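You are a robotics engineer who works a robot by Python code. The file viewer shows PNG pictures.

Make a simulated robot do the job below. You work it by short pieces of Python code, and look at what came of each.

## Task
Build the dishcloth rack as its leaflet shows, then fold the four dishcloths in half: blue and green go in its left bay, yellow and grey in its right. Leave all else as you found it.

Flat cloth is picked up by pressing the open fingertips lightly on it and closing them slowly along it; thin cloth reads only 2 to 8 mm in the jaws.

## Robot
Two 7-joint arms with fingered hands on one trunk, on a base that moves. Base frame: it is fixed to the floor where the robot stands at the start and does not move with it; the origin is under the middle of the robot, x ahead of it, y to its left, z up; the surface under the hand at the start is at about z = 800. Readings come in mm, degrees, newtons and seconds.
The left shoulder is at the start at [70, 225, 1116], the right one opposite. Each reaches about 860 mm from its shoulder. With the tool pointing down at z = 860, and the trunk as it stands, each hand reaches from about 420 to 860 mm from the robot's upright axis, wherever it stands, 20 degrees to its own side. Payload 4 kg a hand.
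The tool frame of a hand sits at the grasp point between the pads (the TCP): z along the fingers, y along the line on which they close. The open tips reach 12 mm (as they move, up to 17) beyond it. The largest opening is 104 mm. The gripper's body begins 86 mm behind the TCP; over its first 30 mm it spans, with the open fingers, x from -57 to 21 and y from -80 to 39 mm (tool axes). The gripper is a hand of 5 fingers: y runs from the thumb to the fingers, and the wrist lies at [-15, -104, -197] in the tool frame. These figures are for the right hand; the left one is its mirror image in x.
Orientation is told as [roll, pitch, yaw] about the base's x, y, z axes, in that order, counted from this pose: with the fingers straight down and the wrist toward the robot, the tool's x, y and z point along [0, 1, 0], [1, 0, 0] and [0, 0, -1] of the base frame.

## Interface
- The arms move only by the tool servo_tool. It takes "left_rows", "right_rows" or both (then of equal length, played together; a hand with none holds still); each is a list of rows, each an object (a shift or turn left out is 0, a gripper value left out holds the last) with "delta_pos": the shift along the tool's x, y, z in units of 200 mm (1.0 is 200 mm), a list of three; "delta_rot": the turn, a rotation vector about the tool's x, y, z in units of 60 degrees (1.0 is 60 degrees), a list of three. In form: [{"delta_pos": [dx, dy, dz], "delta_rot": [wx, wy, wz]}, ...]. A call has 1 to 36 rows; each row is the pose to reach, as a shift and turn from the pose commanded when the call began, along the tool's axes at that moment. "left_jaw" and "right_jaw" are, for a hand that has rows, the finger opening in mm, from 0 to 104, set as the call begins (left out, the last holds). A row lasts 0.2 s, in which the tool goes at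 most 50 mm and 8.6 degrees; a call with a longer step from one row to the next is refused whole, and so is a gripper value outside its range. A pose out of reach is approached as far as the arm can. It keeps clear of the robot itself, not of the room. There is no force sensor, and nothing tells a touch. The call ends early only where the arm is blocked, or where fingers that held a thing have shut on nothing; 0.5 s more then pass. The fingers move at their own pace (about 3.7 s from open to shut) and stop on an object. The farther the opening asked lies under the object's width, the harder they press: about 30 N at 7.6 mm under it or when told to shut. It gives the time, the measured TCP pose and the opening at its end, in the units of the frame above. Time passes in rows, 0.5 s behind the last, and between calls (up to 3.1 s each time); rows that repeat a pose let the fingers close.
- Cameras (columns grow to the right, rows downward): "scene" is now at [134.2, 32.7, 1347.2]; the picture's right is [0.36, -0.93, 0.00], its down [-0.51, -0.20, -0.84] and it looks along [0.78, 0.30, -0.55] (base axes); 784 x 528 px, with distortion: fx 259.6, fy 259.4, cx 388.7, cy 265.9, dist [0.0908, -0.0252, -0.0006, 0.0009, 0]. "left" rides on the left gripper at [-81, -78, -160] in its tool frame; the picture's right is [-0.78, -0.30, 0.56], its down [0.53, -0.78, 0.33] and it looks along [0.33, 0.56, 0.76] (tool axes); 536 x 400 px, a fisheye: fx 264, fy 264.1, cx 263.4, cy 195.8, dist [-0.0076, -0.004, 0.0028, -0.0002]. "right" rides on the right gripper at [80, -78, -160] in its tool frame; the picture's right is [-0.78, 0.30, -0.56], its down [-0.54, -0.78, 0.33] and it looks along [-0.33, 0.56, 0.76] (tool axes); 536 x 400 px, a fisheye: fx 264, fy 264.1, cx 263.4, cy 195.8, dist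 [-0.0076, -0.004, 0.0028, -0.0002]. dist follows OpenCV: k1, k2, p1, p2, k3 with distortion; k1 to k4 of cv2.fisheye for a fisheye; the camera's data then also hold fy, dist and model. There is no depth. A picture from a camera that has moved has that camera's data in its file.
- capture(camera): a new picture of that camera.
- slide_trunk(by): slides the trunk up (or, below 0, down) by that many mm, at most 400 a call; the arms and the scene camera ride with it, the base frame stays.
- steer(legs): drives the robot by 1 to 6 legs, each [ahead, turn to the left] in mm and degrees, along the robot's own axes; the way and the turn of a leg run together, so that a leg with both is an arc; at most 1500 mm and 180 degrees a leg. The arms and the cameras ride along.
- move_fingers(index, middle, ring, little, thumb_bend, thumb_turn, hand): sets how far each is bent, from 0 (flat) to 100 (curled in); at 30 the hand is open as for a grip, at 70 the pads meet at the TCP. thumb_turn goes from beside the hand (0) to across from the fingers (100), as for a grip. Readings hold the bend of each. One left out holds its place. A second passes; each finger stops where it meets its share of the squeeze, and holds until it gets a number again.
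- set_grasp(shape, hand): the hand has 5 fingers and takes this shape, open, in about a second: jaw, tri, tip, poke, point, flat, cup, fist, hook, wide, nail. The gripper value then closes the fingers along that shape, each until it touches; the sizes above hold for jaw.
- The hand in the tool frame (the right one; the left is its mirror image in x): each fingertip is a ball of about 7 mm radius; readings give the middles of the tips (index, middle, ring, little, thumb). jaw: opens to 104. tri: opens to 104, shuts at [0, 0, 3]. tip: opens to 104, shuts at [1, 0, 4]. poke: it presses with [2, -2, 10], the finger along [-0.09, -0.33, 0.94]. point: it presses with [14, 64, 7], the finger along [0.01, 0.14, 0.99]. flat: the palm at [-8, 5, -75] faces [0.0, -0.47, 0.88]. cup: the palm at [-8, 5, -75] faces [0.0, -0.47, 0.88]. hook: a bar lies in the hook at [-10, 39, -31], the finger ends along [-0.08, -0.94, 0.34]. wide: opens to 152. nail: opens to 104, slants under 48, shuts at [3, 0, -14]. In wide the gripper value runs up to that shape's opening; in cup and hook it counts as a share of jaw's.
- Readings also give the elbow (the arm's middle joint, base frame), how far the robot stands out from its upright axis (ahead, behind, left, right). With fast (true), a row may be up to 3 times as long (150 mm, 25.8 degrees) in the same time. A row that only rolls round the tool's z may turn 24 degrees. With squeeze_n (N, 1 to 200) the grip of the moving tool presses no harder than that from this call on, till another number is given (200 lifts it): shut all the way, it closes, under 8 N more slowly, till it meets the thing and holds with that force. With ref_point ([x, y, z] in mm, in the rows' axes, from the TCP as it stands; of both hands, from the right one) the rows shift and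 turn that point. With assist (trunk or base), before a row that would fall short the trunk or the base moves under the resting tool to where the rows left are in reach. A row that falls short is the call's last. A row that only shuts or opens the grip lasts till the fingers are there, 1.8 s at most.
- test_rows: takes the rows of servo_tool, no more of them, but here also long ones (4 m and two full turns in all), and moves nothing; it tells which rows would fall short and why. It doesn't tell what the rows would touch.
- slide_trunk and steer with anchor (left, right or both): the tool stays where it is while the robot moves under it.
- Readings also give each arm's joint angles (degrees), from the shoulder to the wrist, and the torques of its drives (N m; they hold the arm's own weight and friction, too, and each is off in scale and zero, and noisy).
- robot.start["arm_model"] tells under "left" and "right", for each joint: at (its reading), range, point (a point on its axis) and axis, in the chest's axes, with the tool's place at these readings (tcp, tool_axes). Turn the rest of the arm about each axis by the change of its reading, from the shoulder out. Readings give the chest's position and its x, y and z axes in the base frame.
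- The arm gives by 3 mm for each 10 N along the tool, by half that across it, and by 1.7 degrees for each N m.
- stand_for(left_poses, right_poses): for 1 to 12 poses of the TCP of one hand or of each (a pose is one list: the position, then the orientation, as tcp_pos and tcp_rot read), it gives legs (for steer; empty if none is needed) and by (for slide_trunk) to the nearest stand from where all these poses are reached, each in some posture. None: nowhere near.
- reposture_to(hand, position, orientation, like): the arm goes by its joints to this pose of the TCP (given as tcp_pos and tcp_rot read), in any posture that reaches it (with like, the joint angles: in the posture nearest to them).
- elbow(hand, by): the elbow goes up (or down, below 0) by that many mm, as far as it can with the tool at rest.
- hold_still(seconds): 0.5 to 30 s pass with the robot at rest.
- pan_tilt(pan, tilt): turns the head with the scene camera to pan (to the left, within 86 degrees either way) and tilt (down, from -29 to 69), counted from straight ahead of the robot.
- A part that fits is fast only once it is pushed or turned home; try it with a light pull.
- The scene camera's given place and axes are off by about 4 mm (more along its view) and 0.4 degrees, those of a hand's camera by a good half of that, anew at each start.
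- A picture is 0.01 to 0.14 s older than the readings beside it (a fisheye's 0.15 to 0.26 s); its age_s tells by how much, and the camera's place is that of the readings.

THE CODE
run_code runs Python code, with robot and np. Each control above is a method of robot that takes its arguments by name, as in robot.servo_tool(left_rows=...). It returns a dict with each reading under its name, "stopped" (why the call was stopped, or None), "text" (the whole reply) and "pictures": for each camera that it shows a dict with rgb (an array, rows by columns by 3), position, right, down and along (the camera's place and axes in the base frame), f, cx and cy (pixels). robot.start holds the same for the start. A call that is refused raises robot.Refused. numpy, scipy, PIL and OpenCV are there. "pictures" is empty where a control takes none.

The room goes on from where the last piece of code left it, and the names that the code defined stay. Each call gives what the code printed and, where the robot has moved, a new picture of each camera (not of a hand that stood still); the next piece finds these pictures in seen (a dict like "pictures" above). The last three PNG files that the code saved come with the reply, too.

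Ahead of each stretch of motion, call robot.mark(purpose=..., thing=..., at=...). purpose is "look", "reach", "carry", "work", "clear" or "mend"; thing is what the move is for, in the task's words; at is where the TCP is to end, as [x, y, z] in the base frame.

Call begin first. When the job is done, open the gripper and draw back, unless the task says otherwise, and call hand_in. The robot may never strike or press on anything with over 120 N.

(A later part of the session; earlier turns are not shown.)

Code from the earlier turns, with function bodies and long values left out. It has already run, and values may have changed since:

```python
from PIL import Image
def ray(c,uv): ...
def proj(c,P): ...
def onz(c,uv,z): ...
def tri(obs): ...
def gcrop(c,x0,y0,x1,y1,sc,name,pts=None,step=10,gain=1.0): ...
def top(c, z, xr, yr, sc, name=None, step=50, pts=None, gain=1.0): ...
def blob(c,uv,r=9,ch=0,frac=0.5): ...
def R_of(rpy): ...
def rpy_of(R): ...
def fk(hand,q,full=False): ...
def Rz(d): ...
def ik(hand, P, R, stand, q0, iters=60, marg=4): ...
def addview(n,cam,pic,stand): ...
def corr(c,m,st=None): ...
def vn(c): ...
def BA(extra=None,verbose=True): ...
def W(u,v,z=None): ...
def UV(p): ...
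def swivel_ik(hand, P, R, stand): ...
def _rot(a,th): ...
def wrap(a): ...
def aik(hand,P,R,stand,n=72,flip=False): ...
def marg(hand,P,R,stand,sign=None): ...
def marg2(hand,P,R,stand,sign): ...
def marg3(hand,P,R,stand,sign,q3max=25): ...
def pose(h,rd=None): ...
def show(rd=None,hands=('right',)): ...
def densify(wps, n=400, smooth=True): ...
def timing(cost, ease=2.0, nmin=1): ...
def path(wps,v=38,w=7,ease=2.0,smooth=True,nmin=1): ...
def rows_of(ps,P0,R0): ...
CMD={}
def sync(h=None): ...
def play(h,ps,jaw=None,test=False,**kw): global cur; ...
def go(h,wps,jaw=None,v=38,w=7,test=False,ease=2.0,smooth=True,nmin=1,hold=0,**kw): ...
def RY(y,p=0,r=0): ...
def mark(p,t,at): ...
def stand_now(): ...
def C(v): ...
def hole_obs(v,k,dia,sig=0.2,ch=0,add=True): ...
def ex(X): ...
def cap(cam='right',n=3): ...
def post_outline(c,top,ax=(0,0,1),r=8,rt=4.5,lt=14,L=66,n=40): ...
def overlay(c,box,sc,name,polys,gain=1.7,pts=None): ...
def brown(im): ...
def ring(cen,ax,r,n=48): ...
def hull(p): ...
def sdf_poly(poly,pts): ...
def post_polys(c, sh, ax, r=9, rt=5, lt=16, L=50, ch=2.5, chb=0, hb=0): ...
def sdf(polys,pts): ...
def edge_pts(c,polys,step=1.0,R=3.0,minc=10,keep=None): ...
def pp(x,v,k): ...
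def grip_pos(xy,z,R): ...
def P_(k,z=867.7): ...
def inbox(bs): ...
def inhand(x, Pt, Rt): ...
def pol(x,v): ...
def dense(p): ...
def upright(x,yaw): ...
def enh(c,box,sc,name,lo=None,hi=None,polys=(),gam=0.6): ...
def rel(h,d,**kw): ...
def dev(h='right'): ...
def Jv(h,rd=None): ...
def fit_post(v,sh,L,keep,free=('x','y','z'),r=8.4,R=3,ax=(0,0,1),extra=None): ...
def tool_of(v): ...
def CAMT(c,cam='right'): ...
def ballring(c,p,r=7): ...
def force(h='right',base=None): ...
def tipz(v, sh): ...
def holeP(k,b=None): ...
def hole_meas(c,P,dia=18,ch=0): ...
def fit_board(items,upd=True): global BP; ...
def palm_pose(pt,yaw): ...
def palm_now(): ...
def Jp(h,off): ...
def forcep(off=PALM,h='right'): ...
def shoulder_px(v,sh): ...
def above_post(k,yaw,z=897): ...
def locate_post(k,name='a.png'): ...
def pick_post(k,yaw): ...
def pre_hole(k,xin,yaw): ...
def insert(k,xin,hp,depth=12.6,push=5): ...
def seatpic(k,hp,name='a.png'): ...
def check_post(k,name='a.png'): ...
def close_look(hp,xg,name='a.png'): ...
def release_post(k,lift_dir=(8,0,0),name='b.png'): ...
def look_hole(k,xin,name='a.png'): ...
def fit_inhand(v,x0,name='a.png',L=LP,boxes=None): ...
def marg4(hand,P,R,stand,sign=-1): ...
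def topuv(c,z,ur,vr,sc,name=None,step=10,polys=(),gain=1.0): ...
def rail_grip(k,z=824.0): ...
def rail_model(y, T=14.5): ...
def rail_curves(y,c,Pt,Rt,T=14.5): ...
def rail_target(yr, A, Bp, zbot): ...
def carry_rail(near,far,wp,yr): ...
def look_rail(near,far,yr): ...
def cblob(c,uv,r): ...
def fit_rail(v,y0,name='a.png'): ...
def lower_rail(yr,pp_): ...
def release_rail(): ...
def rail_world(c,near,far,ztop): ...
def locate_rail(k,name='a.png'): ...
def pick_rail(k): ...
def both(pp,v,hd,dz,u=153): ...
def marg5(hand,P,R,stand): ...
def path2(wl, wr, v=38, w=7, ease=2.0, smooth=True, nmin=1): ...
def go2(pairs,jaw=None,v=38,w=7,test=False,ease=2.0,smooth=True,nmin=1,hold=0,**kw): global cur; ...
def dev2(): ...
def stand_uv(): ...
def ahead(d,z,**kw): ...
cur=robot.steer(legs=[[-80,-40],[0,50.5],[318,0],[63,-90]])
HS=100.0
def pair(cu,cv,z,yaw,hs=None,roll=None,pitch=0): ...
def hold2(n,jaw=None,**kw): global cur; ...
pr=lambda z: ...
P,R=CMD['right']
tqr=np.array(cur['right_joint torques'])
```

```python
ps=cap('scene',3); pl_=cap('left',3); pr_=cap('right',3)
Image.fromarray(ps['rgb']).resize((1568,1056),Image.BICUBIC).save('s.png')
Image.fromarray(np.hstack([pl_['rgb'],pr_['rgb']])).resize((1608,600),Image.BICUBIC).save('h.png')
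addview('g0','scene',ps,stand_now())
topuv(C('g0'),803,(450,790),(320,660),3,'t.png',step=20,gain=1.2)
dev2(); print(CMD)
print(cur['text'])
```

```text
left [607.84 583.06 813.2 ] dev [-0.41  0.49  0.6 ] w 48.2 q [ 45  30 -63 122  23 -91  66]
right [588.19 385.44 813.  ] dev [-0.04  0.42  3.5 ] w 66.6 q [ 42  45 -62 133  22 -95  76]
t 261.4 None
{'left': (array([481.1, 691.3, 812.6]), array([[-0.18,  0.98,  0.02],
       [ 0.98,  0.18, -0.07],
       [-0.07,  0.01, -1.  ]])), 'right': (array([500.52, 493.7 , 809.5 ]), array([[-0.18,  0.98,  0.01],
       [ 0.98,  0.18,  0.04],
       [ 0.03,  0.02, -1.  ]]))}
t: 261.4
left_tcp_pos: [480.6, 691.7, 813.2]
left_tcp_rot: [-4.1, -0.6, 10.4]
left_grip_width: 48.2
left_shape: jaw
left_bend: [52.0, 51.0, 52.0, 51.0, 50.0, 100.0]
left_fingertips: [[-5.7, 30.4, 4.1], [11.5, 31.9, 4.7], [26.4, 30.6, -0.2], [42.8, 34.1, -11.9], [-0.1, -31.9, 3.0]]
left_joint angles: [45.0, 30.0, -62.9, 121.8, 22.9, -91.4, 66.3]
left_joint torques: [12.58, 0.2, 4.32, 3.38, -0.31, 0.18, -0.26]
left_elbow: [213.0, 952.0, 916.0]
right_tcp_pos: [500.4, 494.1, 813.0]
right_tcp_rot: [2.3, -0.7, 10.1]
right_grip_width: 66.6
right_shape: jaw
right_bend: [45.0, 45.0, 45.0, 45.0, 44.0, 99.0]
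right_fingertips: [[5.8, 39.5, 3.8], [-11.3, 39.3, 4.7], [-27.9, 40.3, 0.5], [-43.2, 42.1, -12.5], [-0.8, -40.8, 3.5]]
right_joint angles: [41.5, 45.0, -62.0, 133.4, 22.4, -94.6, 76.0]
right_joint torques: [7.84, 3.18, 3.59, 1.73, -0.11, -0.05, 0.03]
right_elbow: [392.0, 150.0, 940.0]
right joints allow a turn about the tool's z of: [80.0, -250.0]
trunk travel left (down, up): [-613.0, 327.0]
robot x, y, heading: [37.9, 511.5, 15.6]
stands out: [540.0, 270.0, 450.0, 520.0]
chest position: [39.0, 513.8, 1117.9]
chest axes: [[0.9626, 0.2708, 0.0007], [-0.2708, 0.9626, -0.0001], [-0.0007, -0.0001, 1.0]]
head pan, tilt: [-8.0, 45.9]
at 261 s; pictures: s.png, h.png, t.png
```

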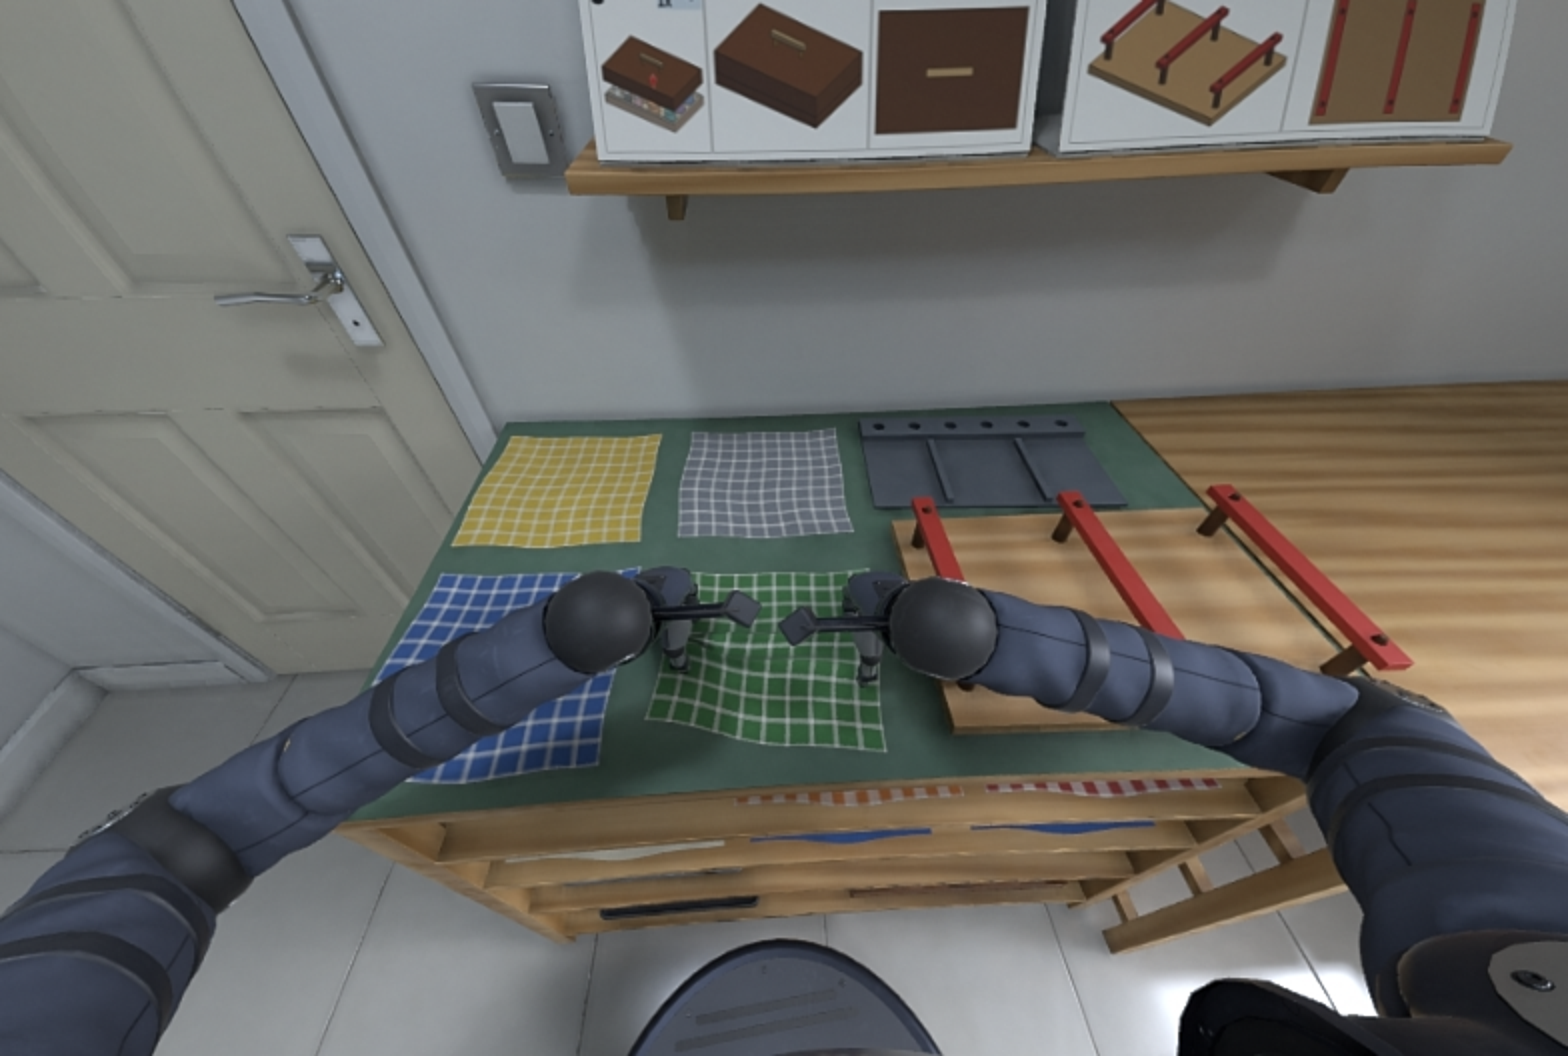

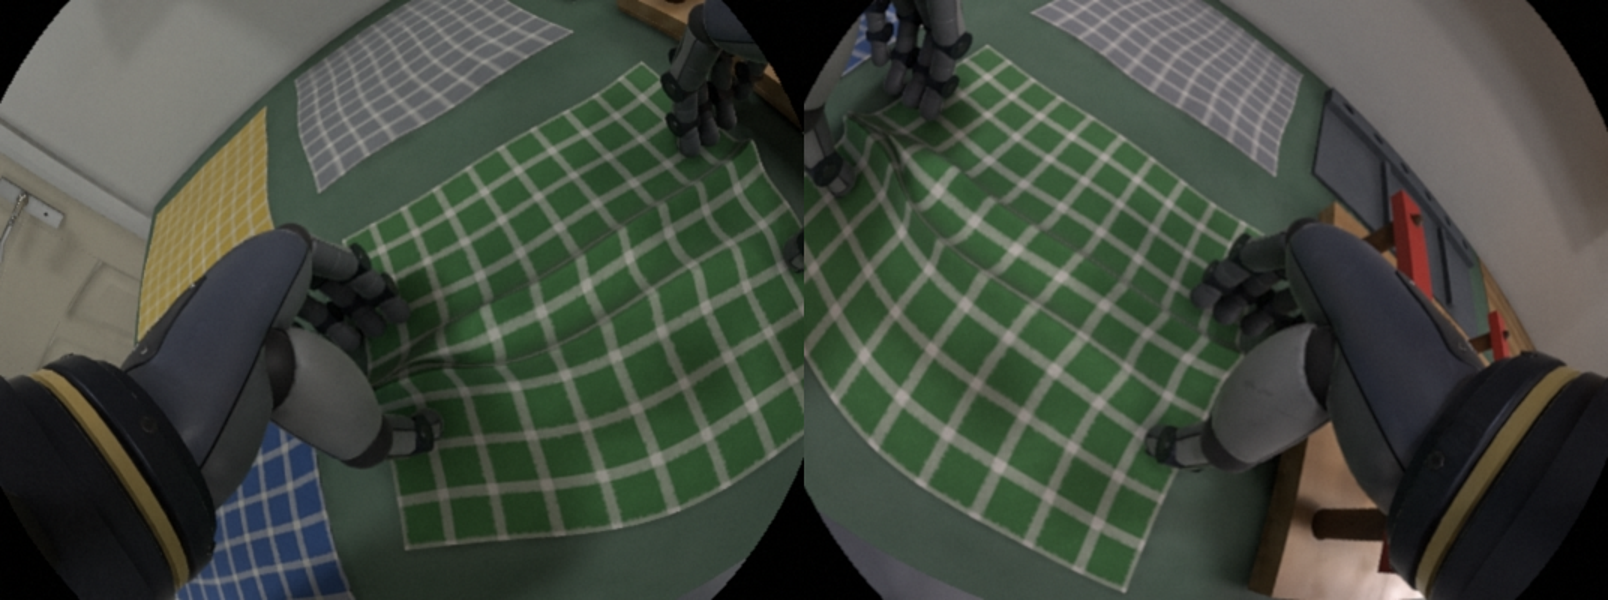

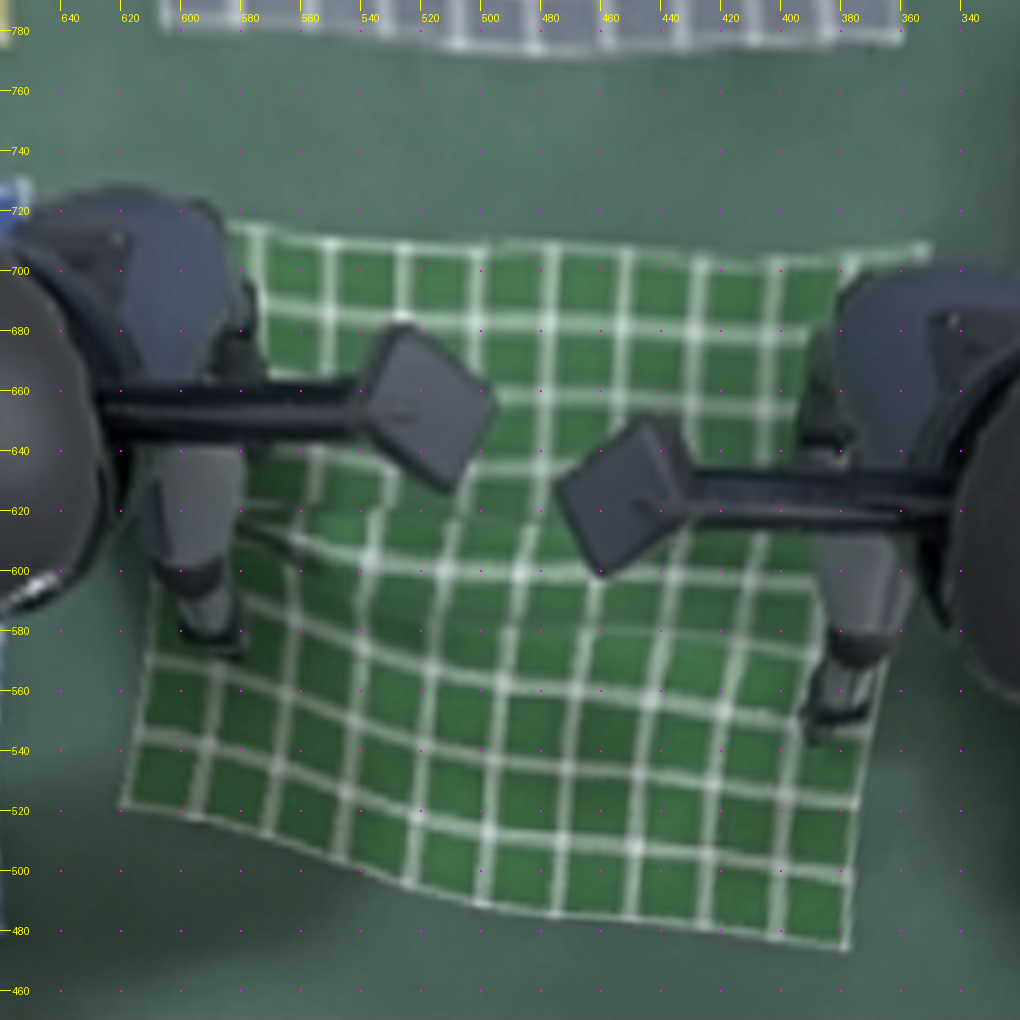

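```python
RL=pair(0,0,0,-1.3,roll=2.5,pitch=1)['left'][1]
mark('reach','green dishcloth',W(613,582.5,810))
go('left',[(W(612,582.5,815.5),RL)],jaw=38,hold=1)
go('left',[(W(613,582.5,809.8),RL)])
dev2()
# right hand gathers to the same opening first
go('right',[(W(592,385,809.8),CMD['right'][1])],jaw=38,hold=4)
dev2()
ps=cap('scene',3); pl_=cap('left',2); pr_=cap('right',2)
Image.fromarray(np.hstack([pl_['rgb'],pr_['rgb']])).resize((1608,600),Image.BICUBIC).save('h.png')
addview('g0','scene',ps,stand_now())
topuv(C('g0'),803,(450,790),(320,660),3,'t.png',step=20,gain=1.2)
```

```text
left [612.35 582.15 812.4 ] dev [-0.65 -0.35  2.6 ] w 38.2 q [ 46  29 -64 120  22 -92  66]
right [587.9 385.5 813. ] dev [-0.34  0.48  3.5 ] w 65.5 q [ 42  45 -62 133  22 -94  76]
t 263.0 None
left [612.5  581.91 812.5 ] dev [-0.5  -0.59  2.7 ] w 38.2 q [ 46  29 -64 121  22 -92  66]
right [592.92 385.1  811.7 ] dev [0.92 0.1  1.9 ] w 26.3 q [ 42  45 -62 133  22 -94  76]
t 264.5 None
at 265 s; pictures: scene, right, left, h.png, t.png
```

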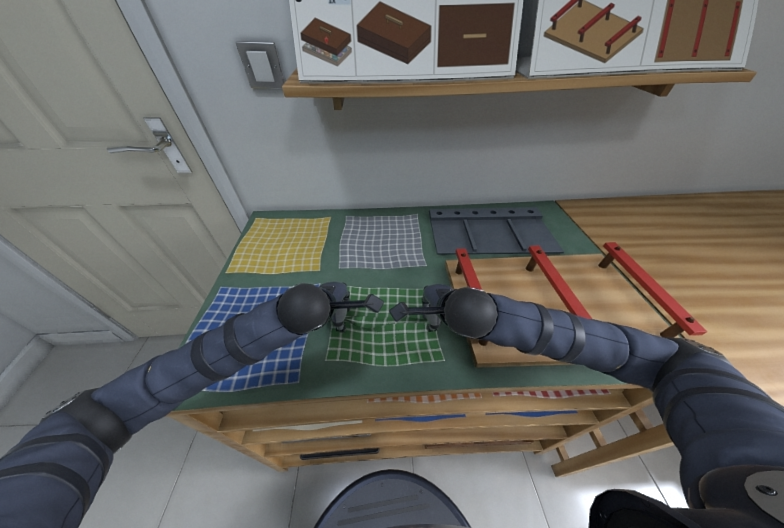

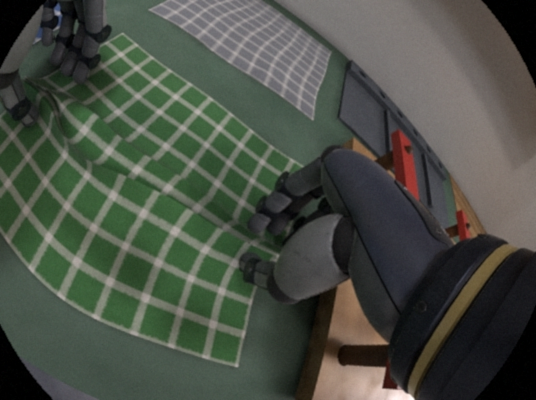

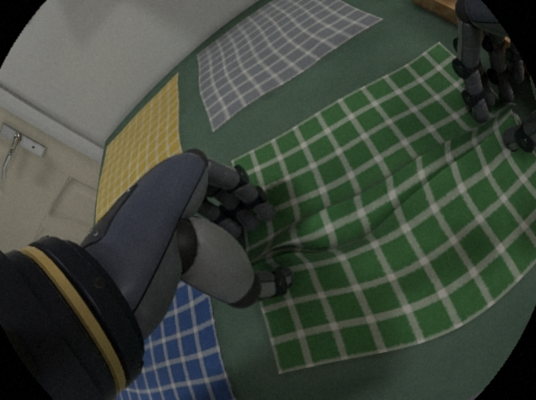

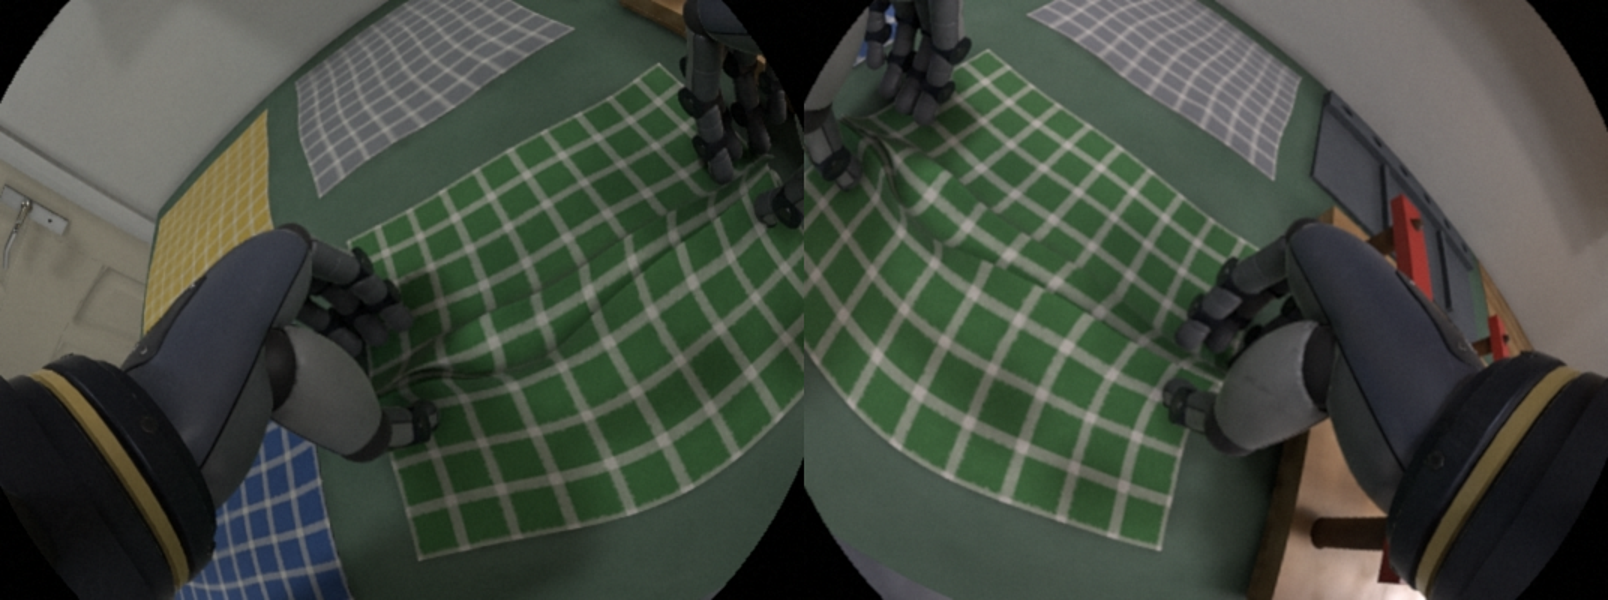

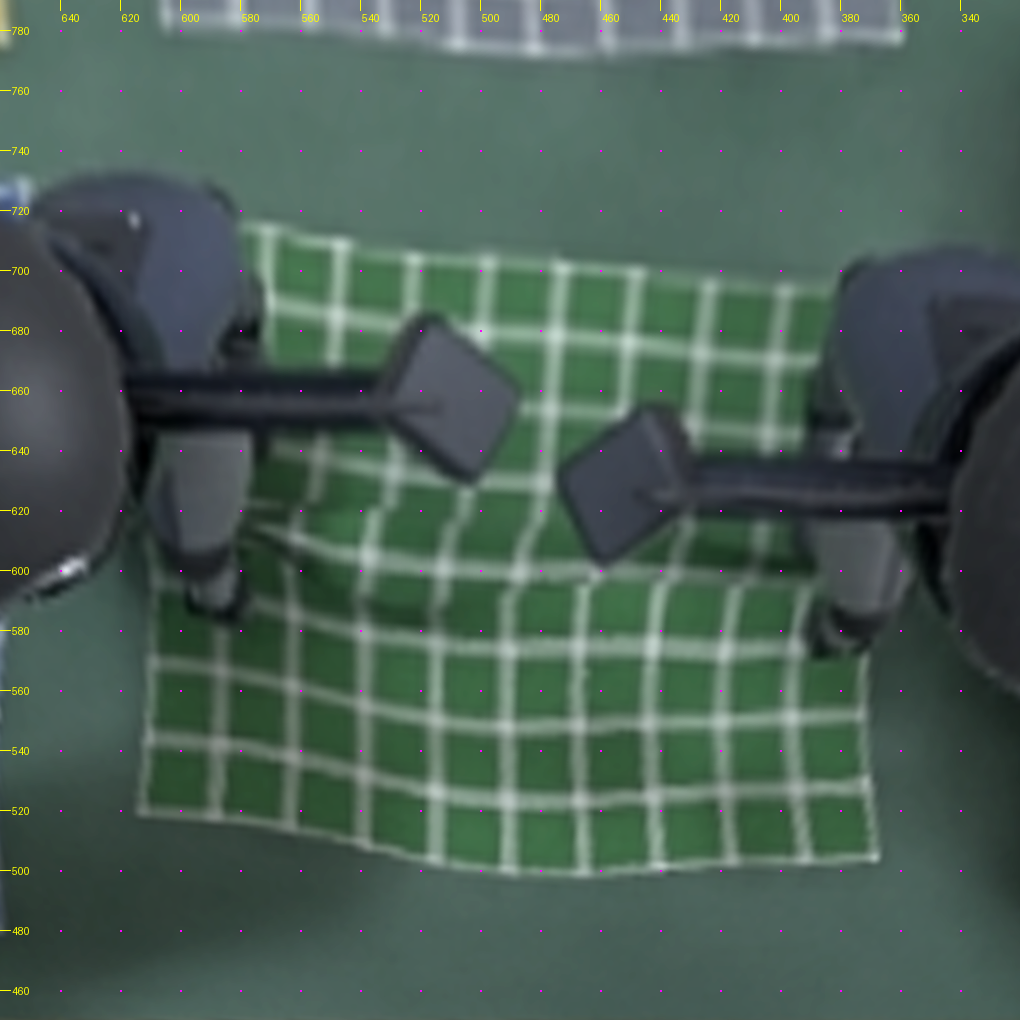

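```python
mark('reach','green dishcloth',W(612,582,810))
hold2(9,jaw=0,squeeze_n=15)
dev2()
if cur['stopped']: sync()
print(cur['left_fingertips'],cur['right_fingertips'])
ps=cap('scene',3); pl_=cap('left',2); pr_=cap('right',2)
Image.fromarray(np.hstack([pl_['rgb'],pr_['rgb']])).resize((1608,600),Image.BICUBIC).save('h.png')
addview('g0','scene',ps,stand_now())
topuv(C('g0'),803,(450,790),(320,660),3,'t.png',step=20,gain=1.2)
```

```text
left [612.17 581.27 811.5 ] dev [-0.83 -1.23  1.7 ] w 4.0 q [ 46  29 -64 121  22 -92  66]
right [593.54 385.18 813.3 ] dev [1.54 0.18 3.5 ] w 5.0 q [ 42  45 -62 133  22 -94  76]
t 268.4 None
[[-3.4, 3.9, 4.0], [11.3, 11.6, 1.5], [28.1, 2.6, -0.2], [42.9, 4.3, -12.4], [2.9, -10.0, 1.8]] [[5.2, 7.2, 4.2], [-11.0, 7.7, 3.4], [-28.7, 2.1, 1.1], [-42.9, 2.9, -12.4], [1.1, -8.7, 0.6]]
at 268 s; pictures: scene, right, left, h.png, t.png
```

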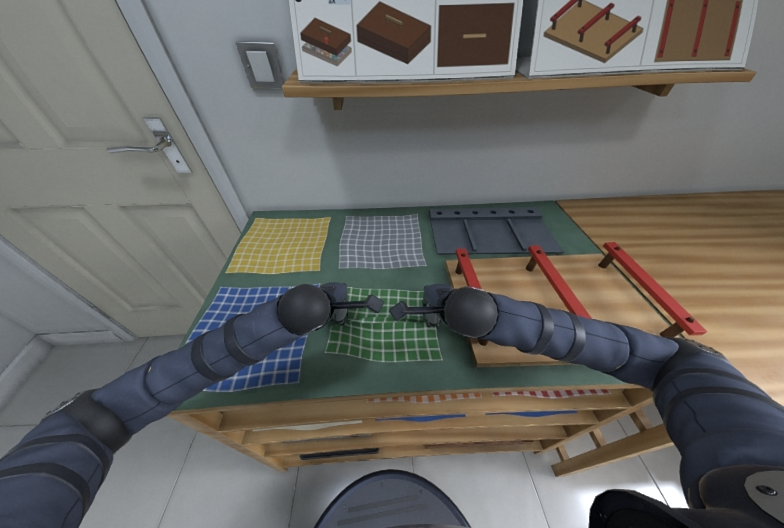

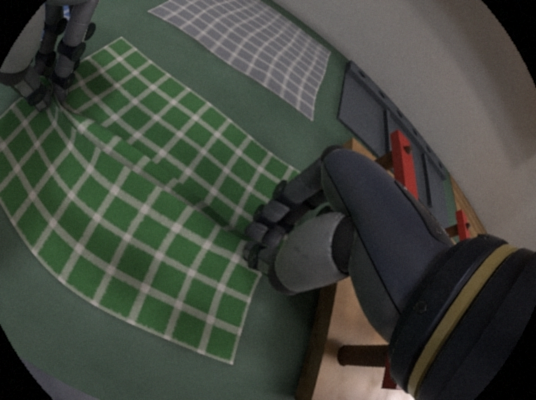

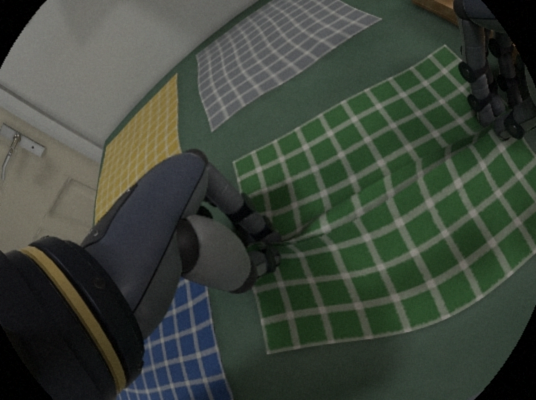

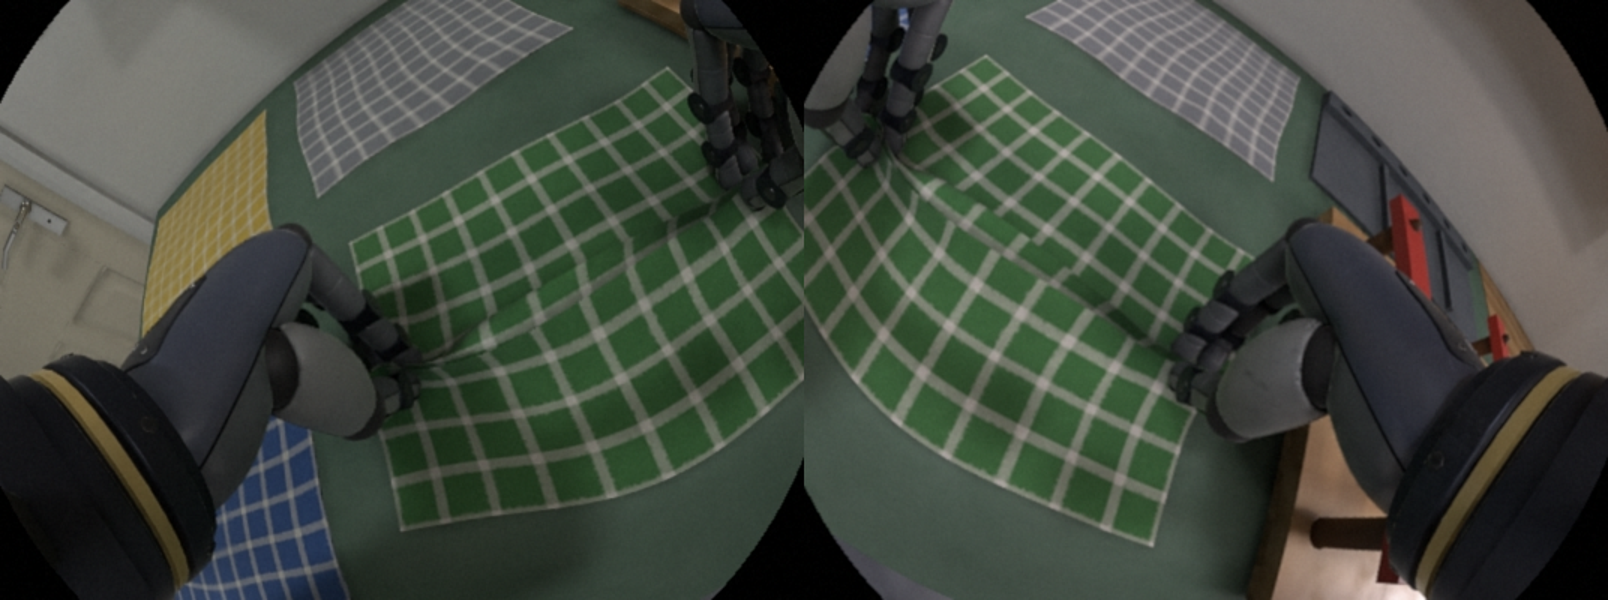

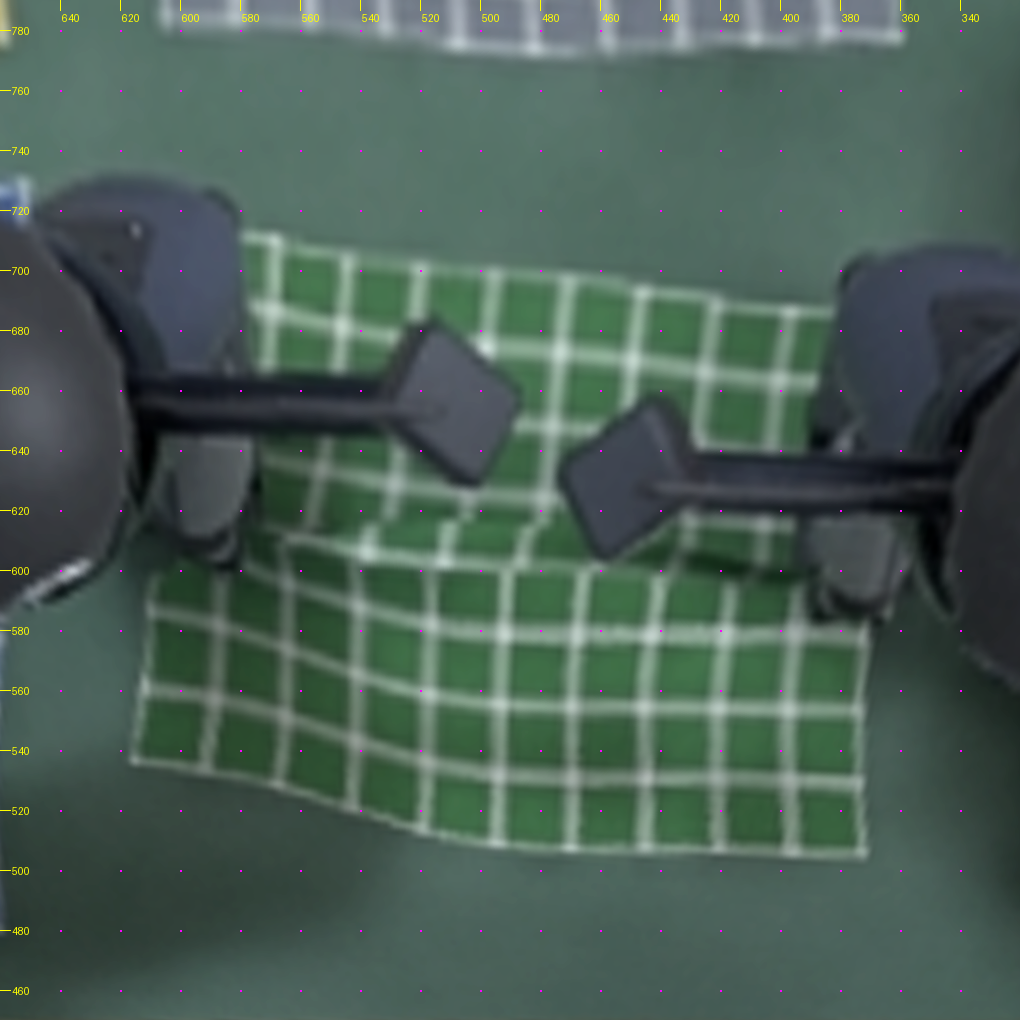

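```python
p1={h:(CMD[h][0]+np.array([0,0,25.]),CMD[h][1]) for h in('left','right')}
p2=pair(600,483,965,-3,hs=99,roll=3,pitch=0)
mark('work','green dishcloth',p2['right'][0])
if go2([p1,p2],v=22,test=True): go2([p1,p2],v=22,hold=2)
dev2()
ps=cap('scene',3); pl_=cap('left',2); pr_=cap('right',2)
Image.fromarray(np.hstack([pl_['rgb'],pr_['rgb']])).resize((1608,600),Image.BICUBIC).save('h.png')
Image.fromarray(ps['rgb'][200:420,240:540]).resize((1350,990),Image.BICUBIC).save('s.png')
```

```text
every row is in reach
left [605.64 581.77 964.5 ] dev [ 0.46 -0.1  -0.5 ] w 3.2 q [  70   29  -60  125   48 -105   71]
right [595.09 384.26 965.2 ] dev [0.27 0.12 0.2 ] w 0.0 q [  71   44  -59  135   54 -108   82]
t 271.3 None
at 273 s; pictures: scene, right, left, h.png, s.png
```

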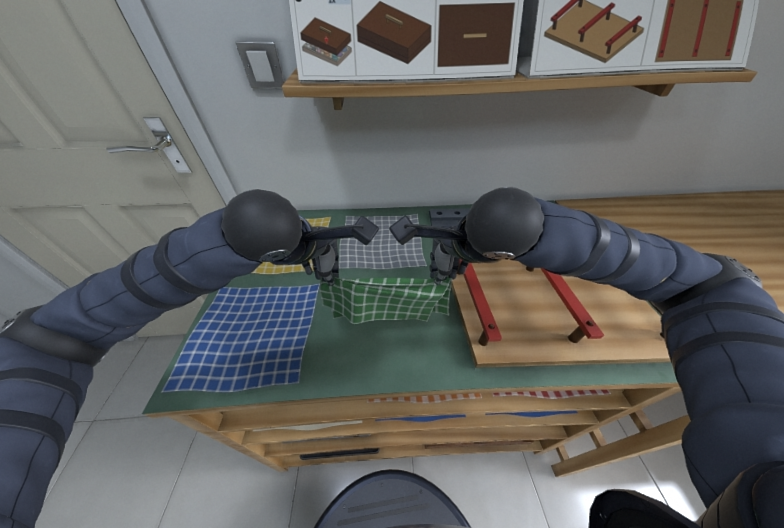

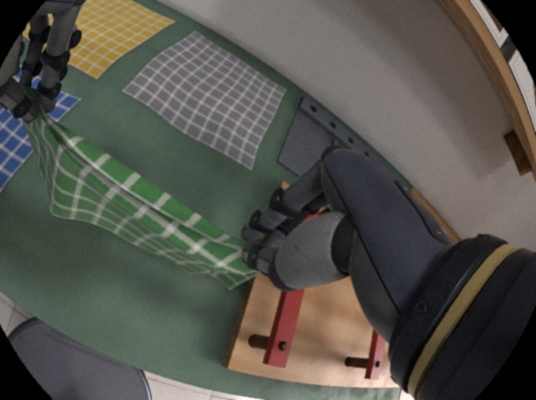

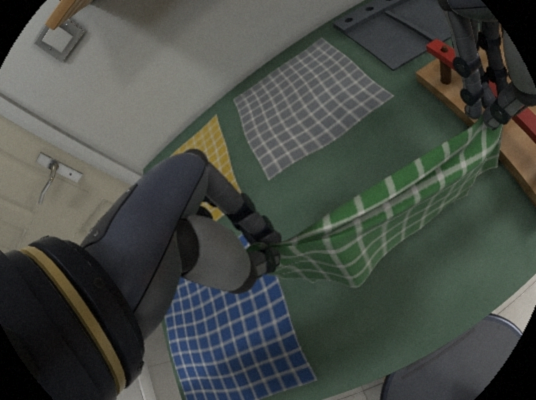

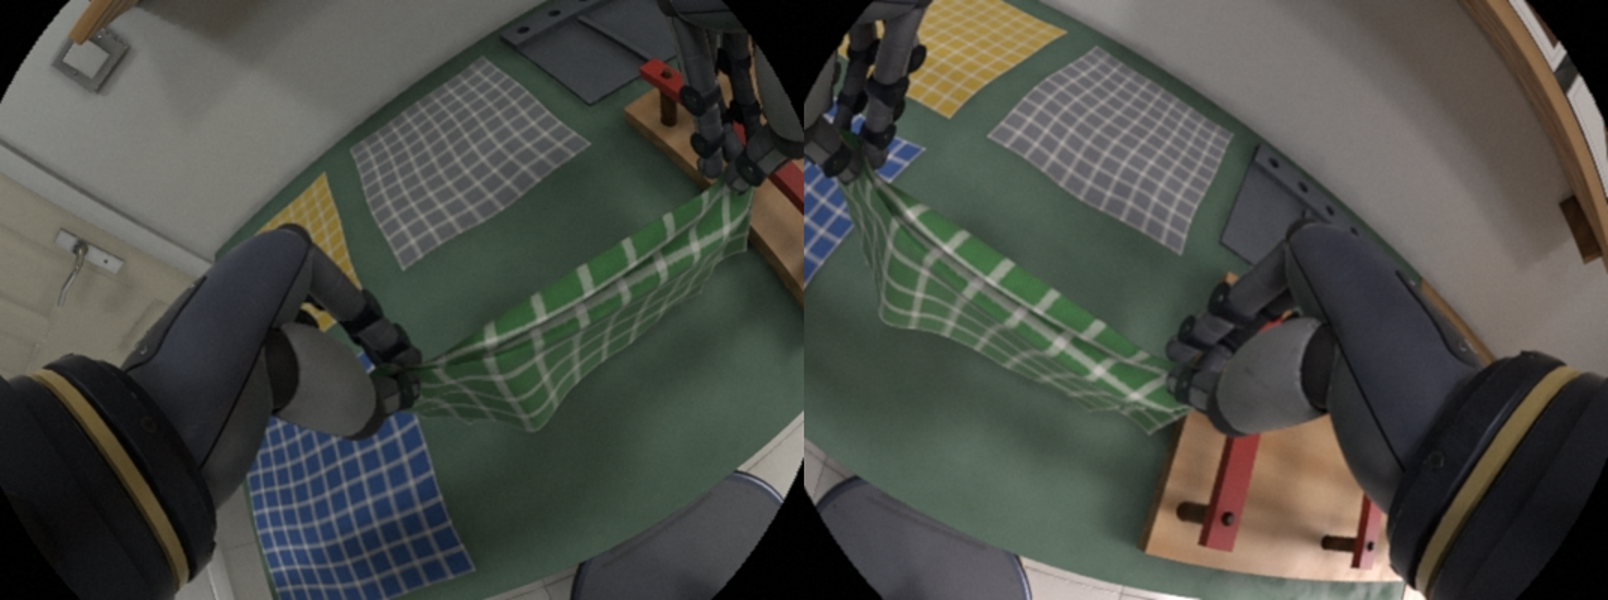

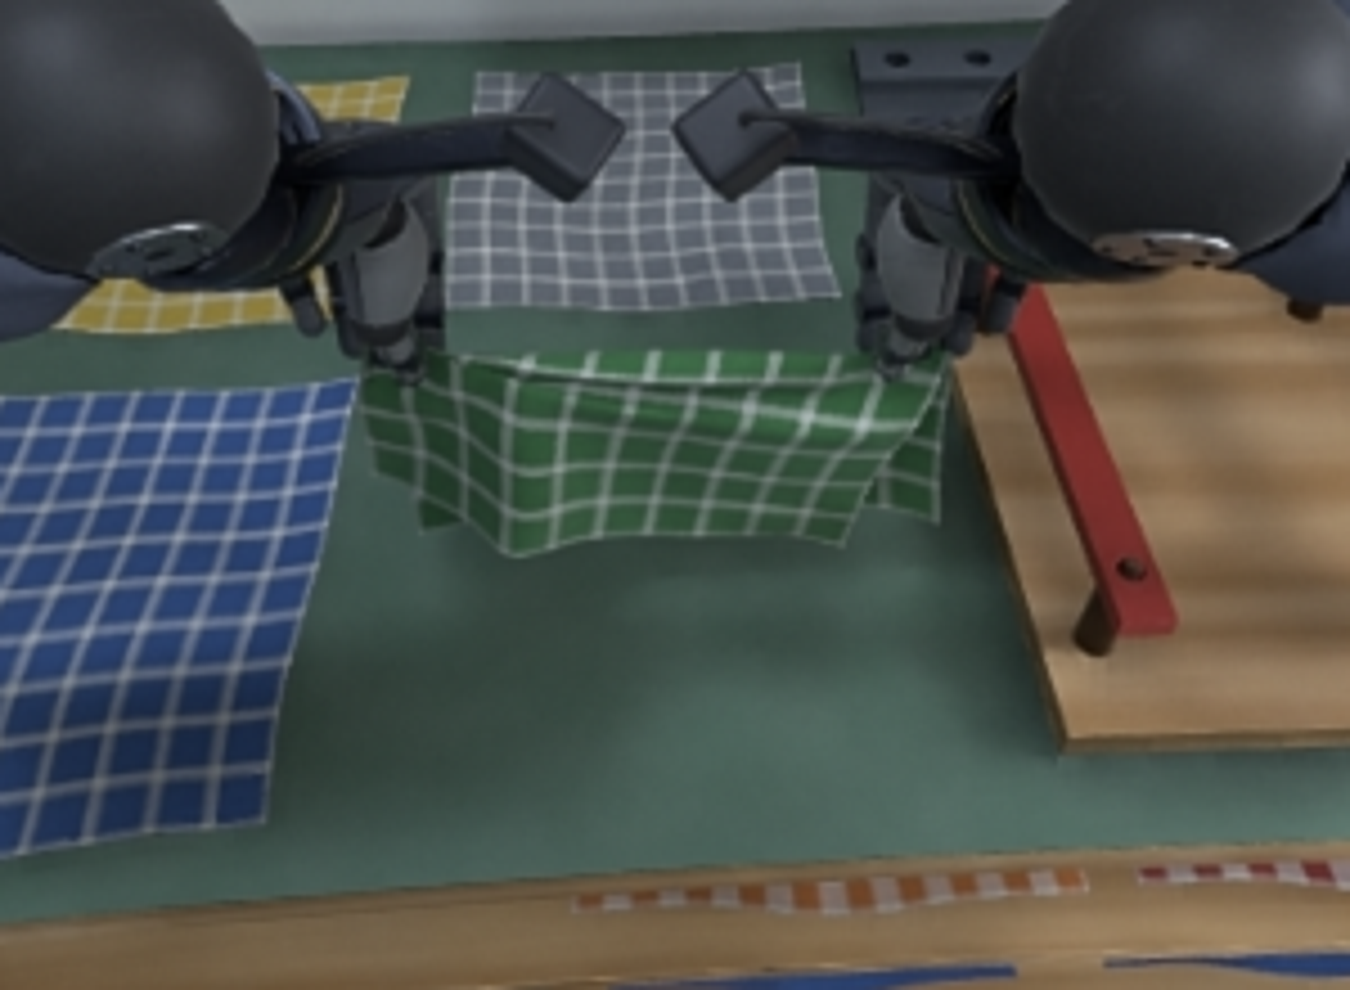

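```python
print(cur['left_fingertips'],cur['right_fingertips'],cur['left_bend'],cur['right_bend'])
pl_=cap('left',4); pr_=cap('right',4)
addview('g1s','scene',ps,stand_now()); addview('g1l','left',pl_,stand_now()); addview('g1r','right',pr_,stand_now())
gcrop(C('g1l'),400,50,536,200,7,'a.png',gain=1.5)
gcrop(C('g1r'),180,200,320,310,7,'b.png',gain=1.5)
gcrop(C('g1r'),0,50,140,240,6,'c.png',gain=1.5)
```

```text
[[-3.4, 3.9, 4.0], [11.3, 11.6, 1.5], [28.1, 2.6, -0.2], [42.5, 4.1, -12.2], [2.9, -10.0, 1.8]] [[5.2, 6.1, 5.9], [-11.9, 5.9, 2.6], [-27.6, 0.1, 1.2], [-42.0, 1.8, -12.1], [-0.2, -8.0, 1.9]] [68.0, 68.0, 71.0, 71.0, 67.0, 100.0] [68.0, 70.0, 72.0, 72.0, 68.0, 100.0]
at 273 s; pictures: a.png, b.png, c.png
```

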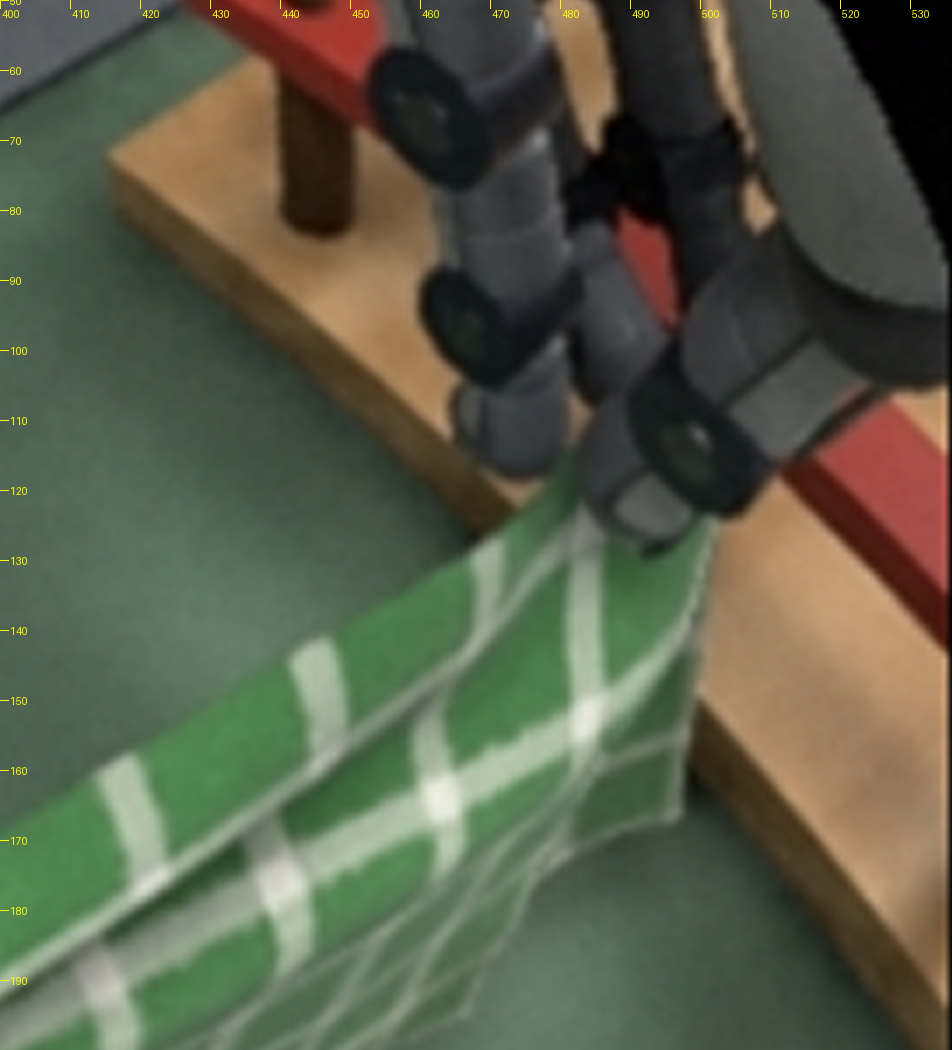

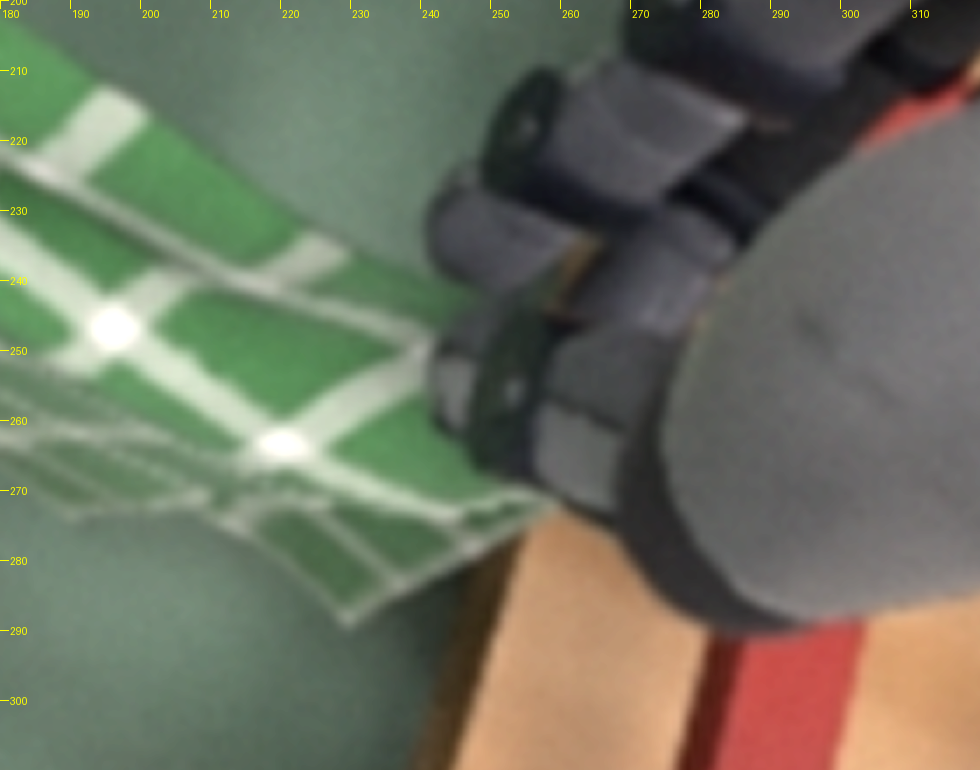

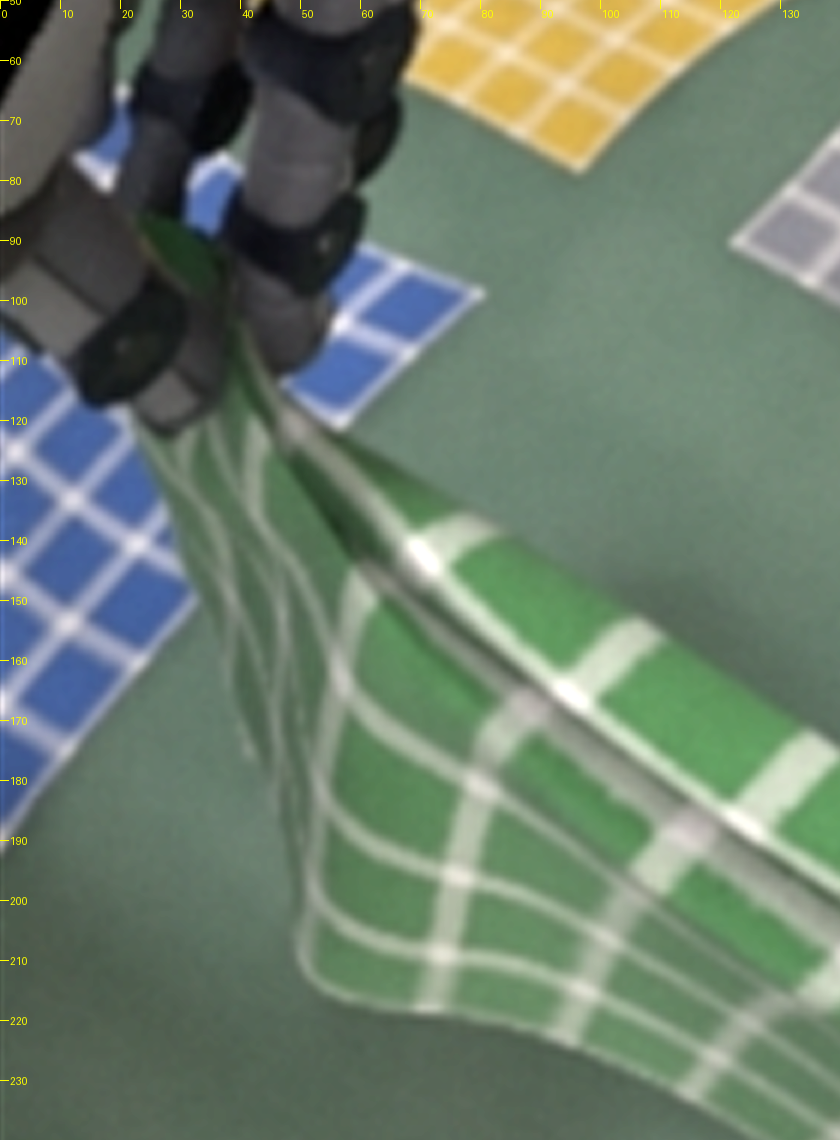

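```python
S,L_,R_=C('g1s'),C('g1l'),C('g1r')
def T3(obs):
    r=tri(obs)
    return r
for n,o in dict(farR=[(S,(448.9,316.2)),(L_,(497,167)),(R_,(230,289))],nearR=[(S,(427.3,321.6)),(L_,(466,195)),(R_,(190,274))],bulge=[(S,(353.8,323.6)),(L_,(357,288)),(R_,(52,215))],nearL=[(S,(323.8,304.9)),(R_,(41,176))]).items():
    try:
        r=tri(o); print(n,r, UV(r[0]) if isinstance(r,tuple) else UV(r))
    except Exception as e: print(e)
```

```text
farR (array([498.99, 455.58, 849.28]), array([ 0.16, -0.28, -0.36, -0.04, -0.04,  0.38])) [579.2  347.96 849.28]
nearR (array([493.46, 499.37, 824.44]), array([-0.09,  0.21,  0.25, -0.05, -0.06, -0.24])) [582.43 391.98 824.44]
bulge (array([438.21, 651.18, 870.96]), array([-1.06,  0.34,  0.85, -0.46, -0.35, -0.36])) [558.27 551.72 870.96]
nearL (array([460.22, 699.48, 865.77]), array([ 9.09,  8.55, -2.45, -5.74])) [589.4  594.72 865.77]
at 273 s; pictures: none, as the robot has not moved
```

```python
VL=190.9; VR=5.9; UB=631
u0,v0,h0=stand_uv()
def atstand(d,z,hd,**kw): return pair(u0+d*np.cos(np.radians(hd)),v0+d*np.sin(np.radians(hd)),z,hd,**kw)
for pit in (10,20):
    print('pitch',pit,'carry',[both(atstand(d,1035,0,hs=99,roll=3,pitch=pit),v0,0,0,u=u0) for d in (460,500,540)])
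    for hd in(-38,-44,-50,-56):
        print(' hd',hd,[both(pair(UB,VL+dv,z,-90,hs=99,roll=3,pitch=pit),v0,hd,0,u=u0) for dv,z in((50,1035),(62,950),(-45,838),(-30,950))])
```

```text
pitch 10 carry [' 10/ 10', ' 17/ 17', ' 25/ 25']
 hd -38 [' 56/-11', ' 55/  4', ' 53/ 19', ' 57/  6']
 hd -44 [' 53/ -5', ' 49/  3', ' 63/ 17', ' 63/ 13']
 hd -50 [' 48/ -5', ' 44/  1', ' 62/ 11', ' 56/ 12']
 hd -56 [' 43/ -1', ' 40/ -4', ' 56/  7', ' 51/  6']
pitch 20 carry ['  3/  3', ' 10/ 10', ' 18/ 18']
 hd -38 [' 54/-13', ' 51/  1', ' 57/ 14', ' 60/  3']
 hd -44 [' 48/-14', ' 46/  0', ' 65/ 10', ' 58/  3']
 hd -50 [' 43/ -8', ' 41/ -3', ' 59/  7', ' 52/  6']
 hd -56 [' 39/ -5', ' 37/ -7', ' 54/  3', ' 47/  2']
at 273 s; pictures: none, as the robot has not moved
```

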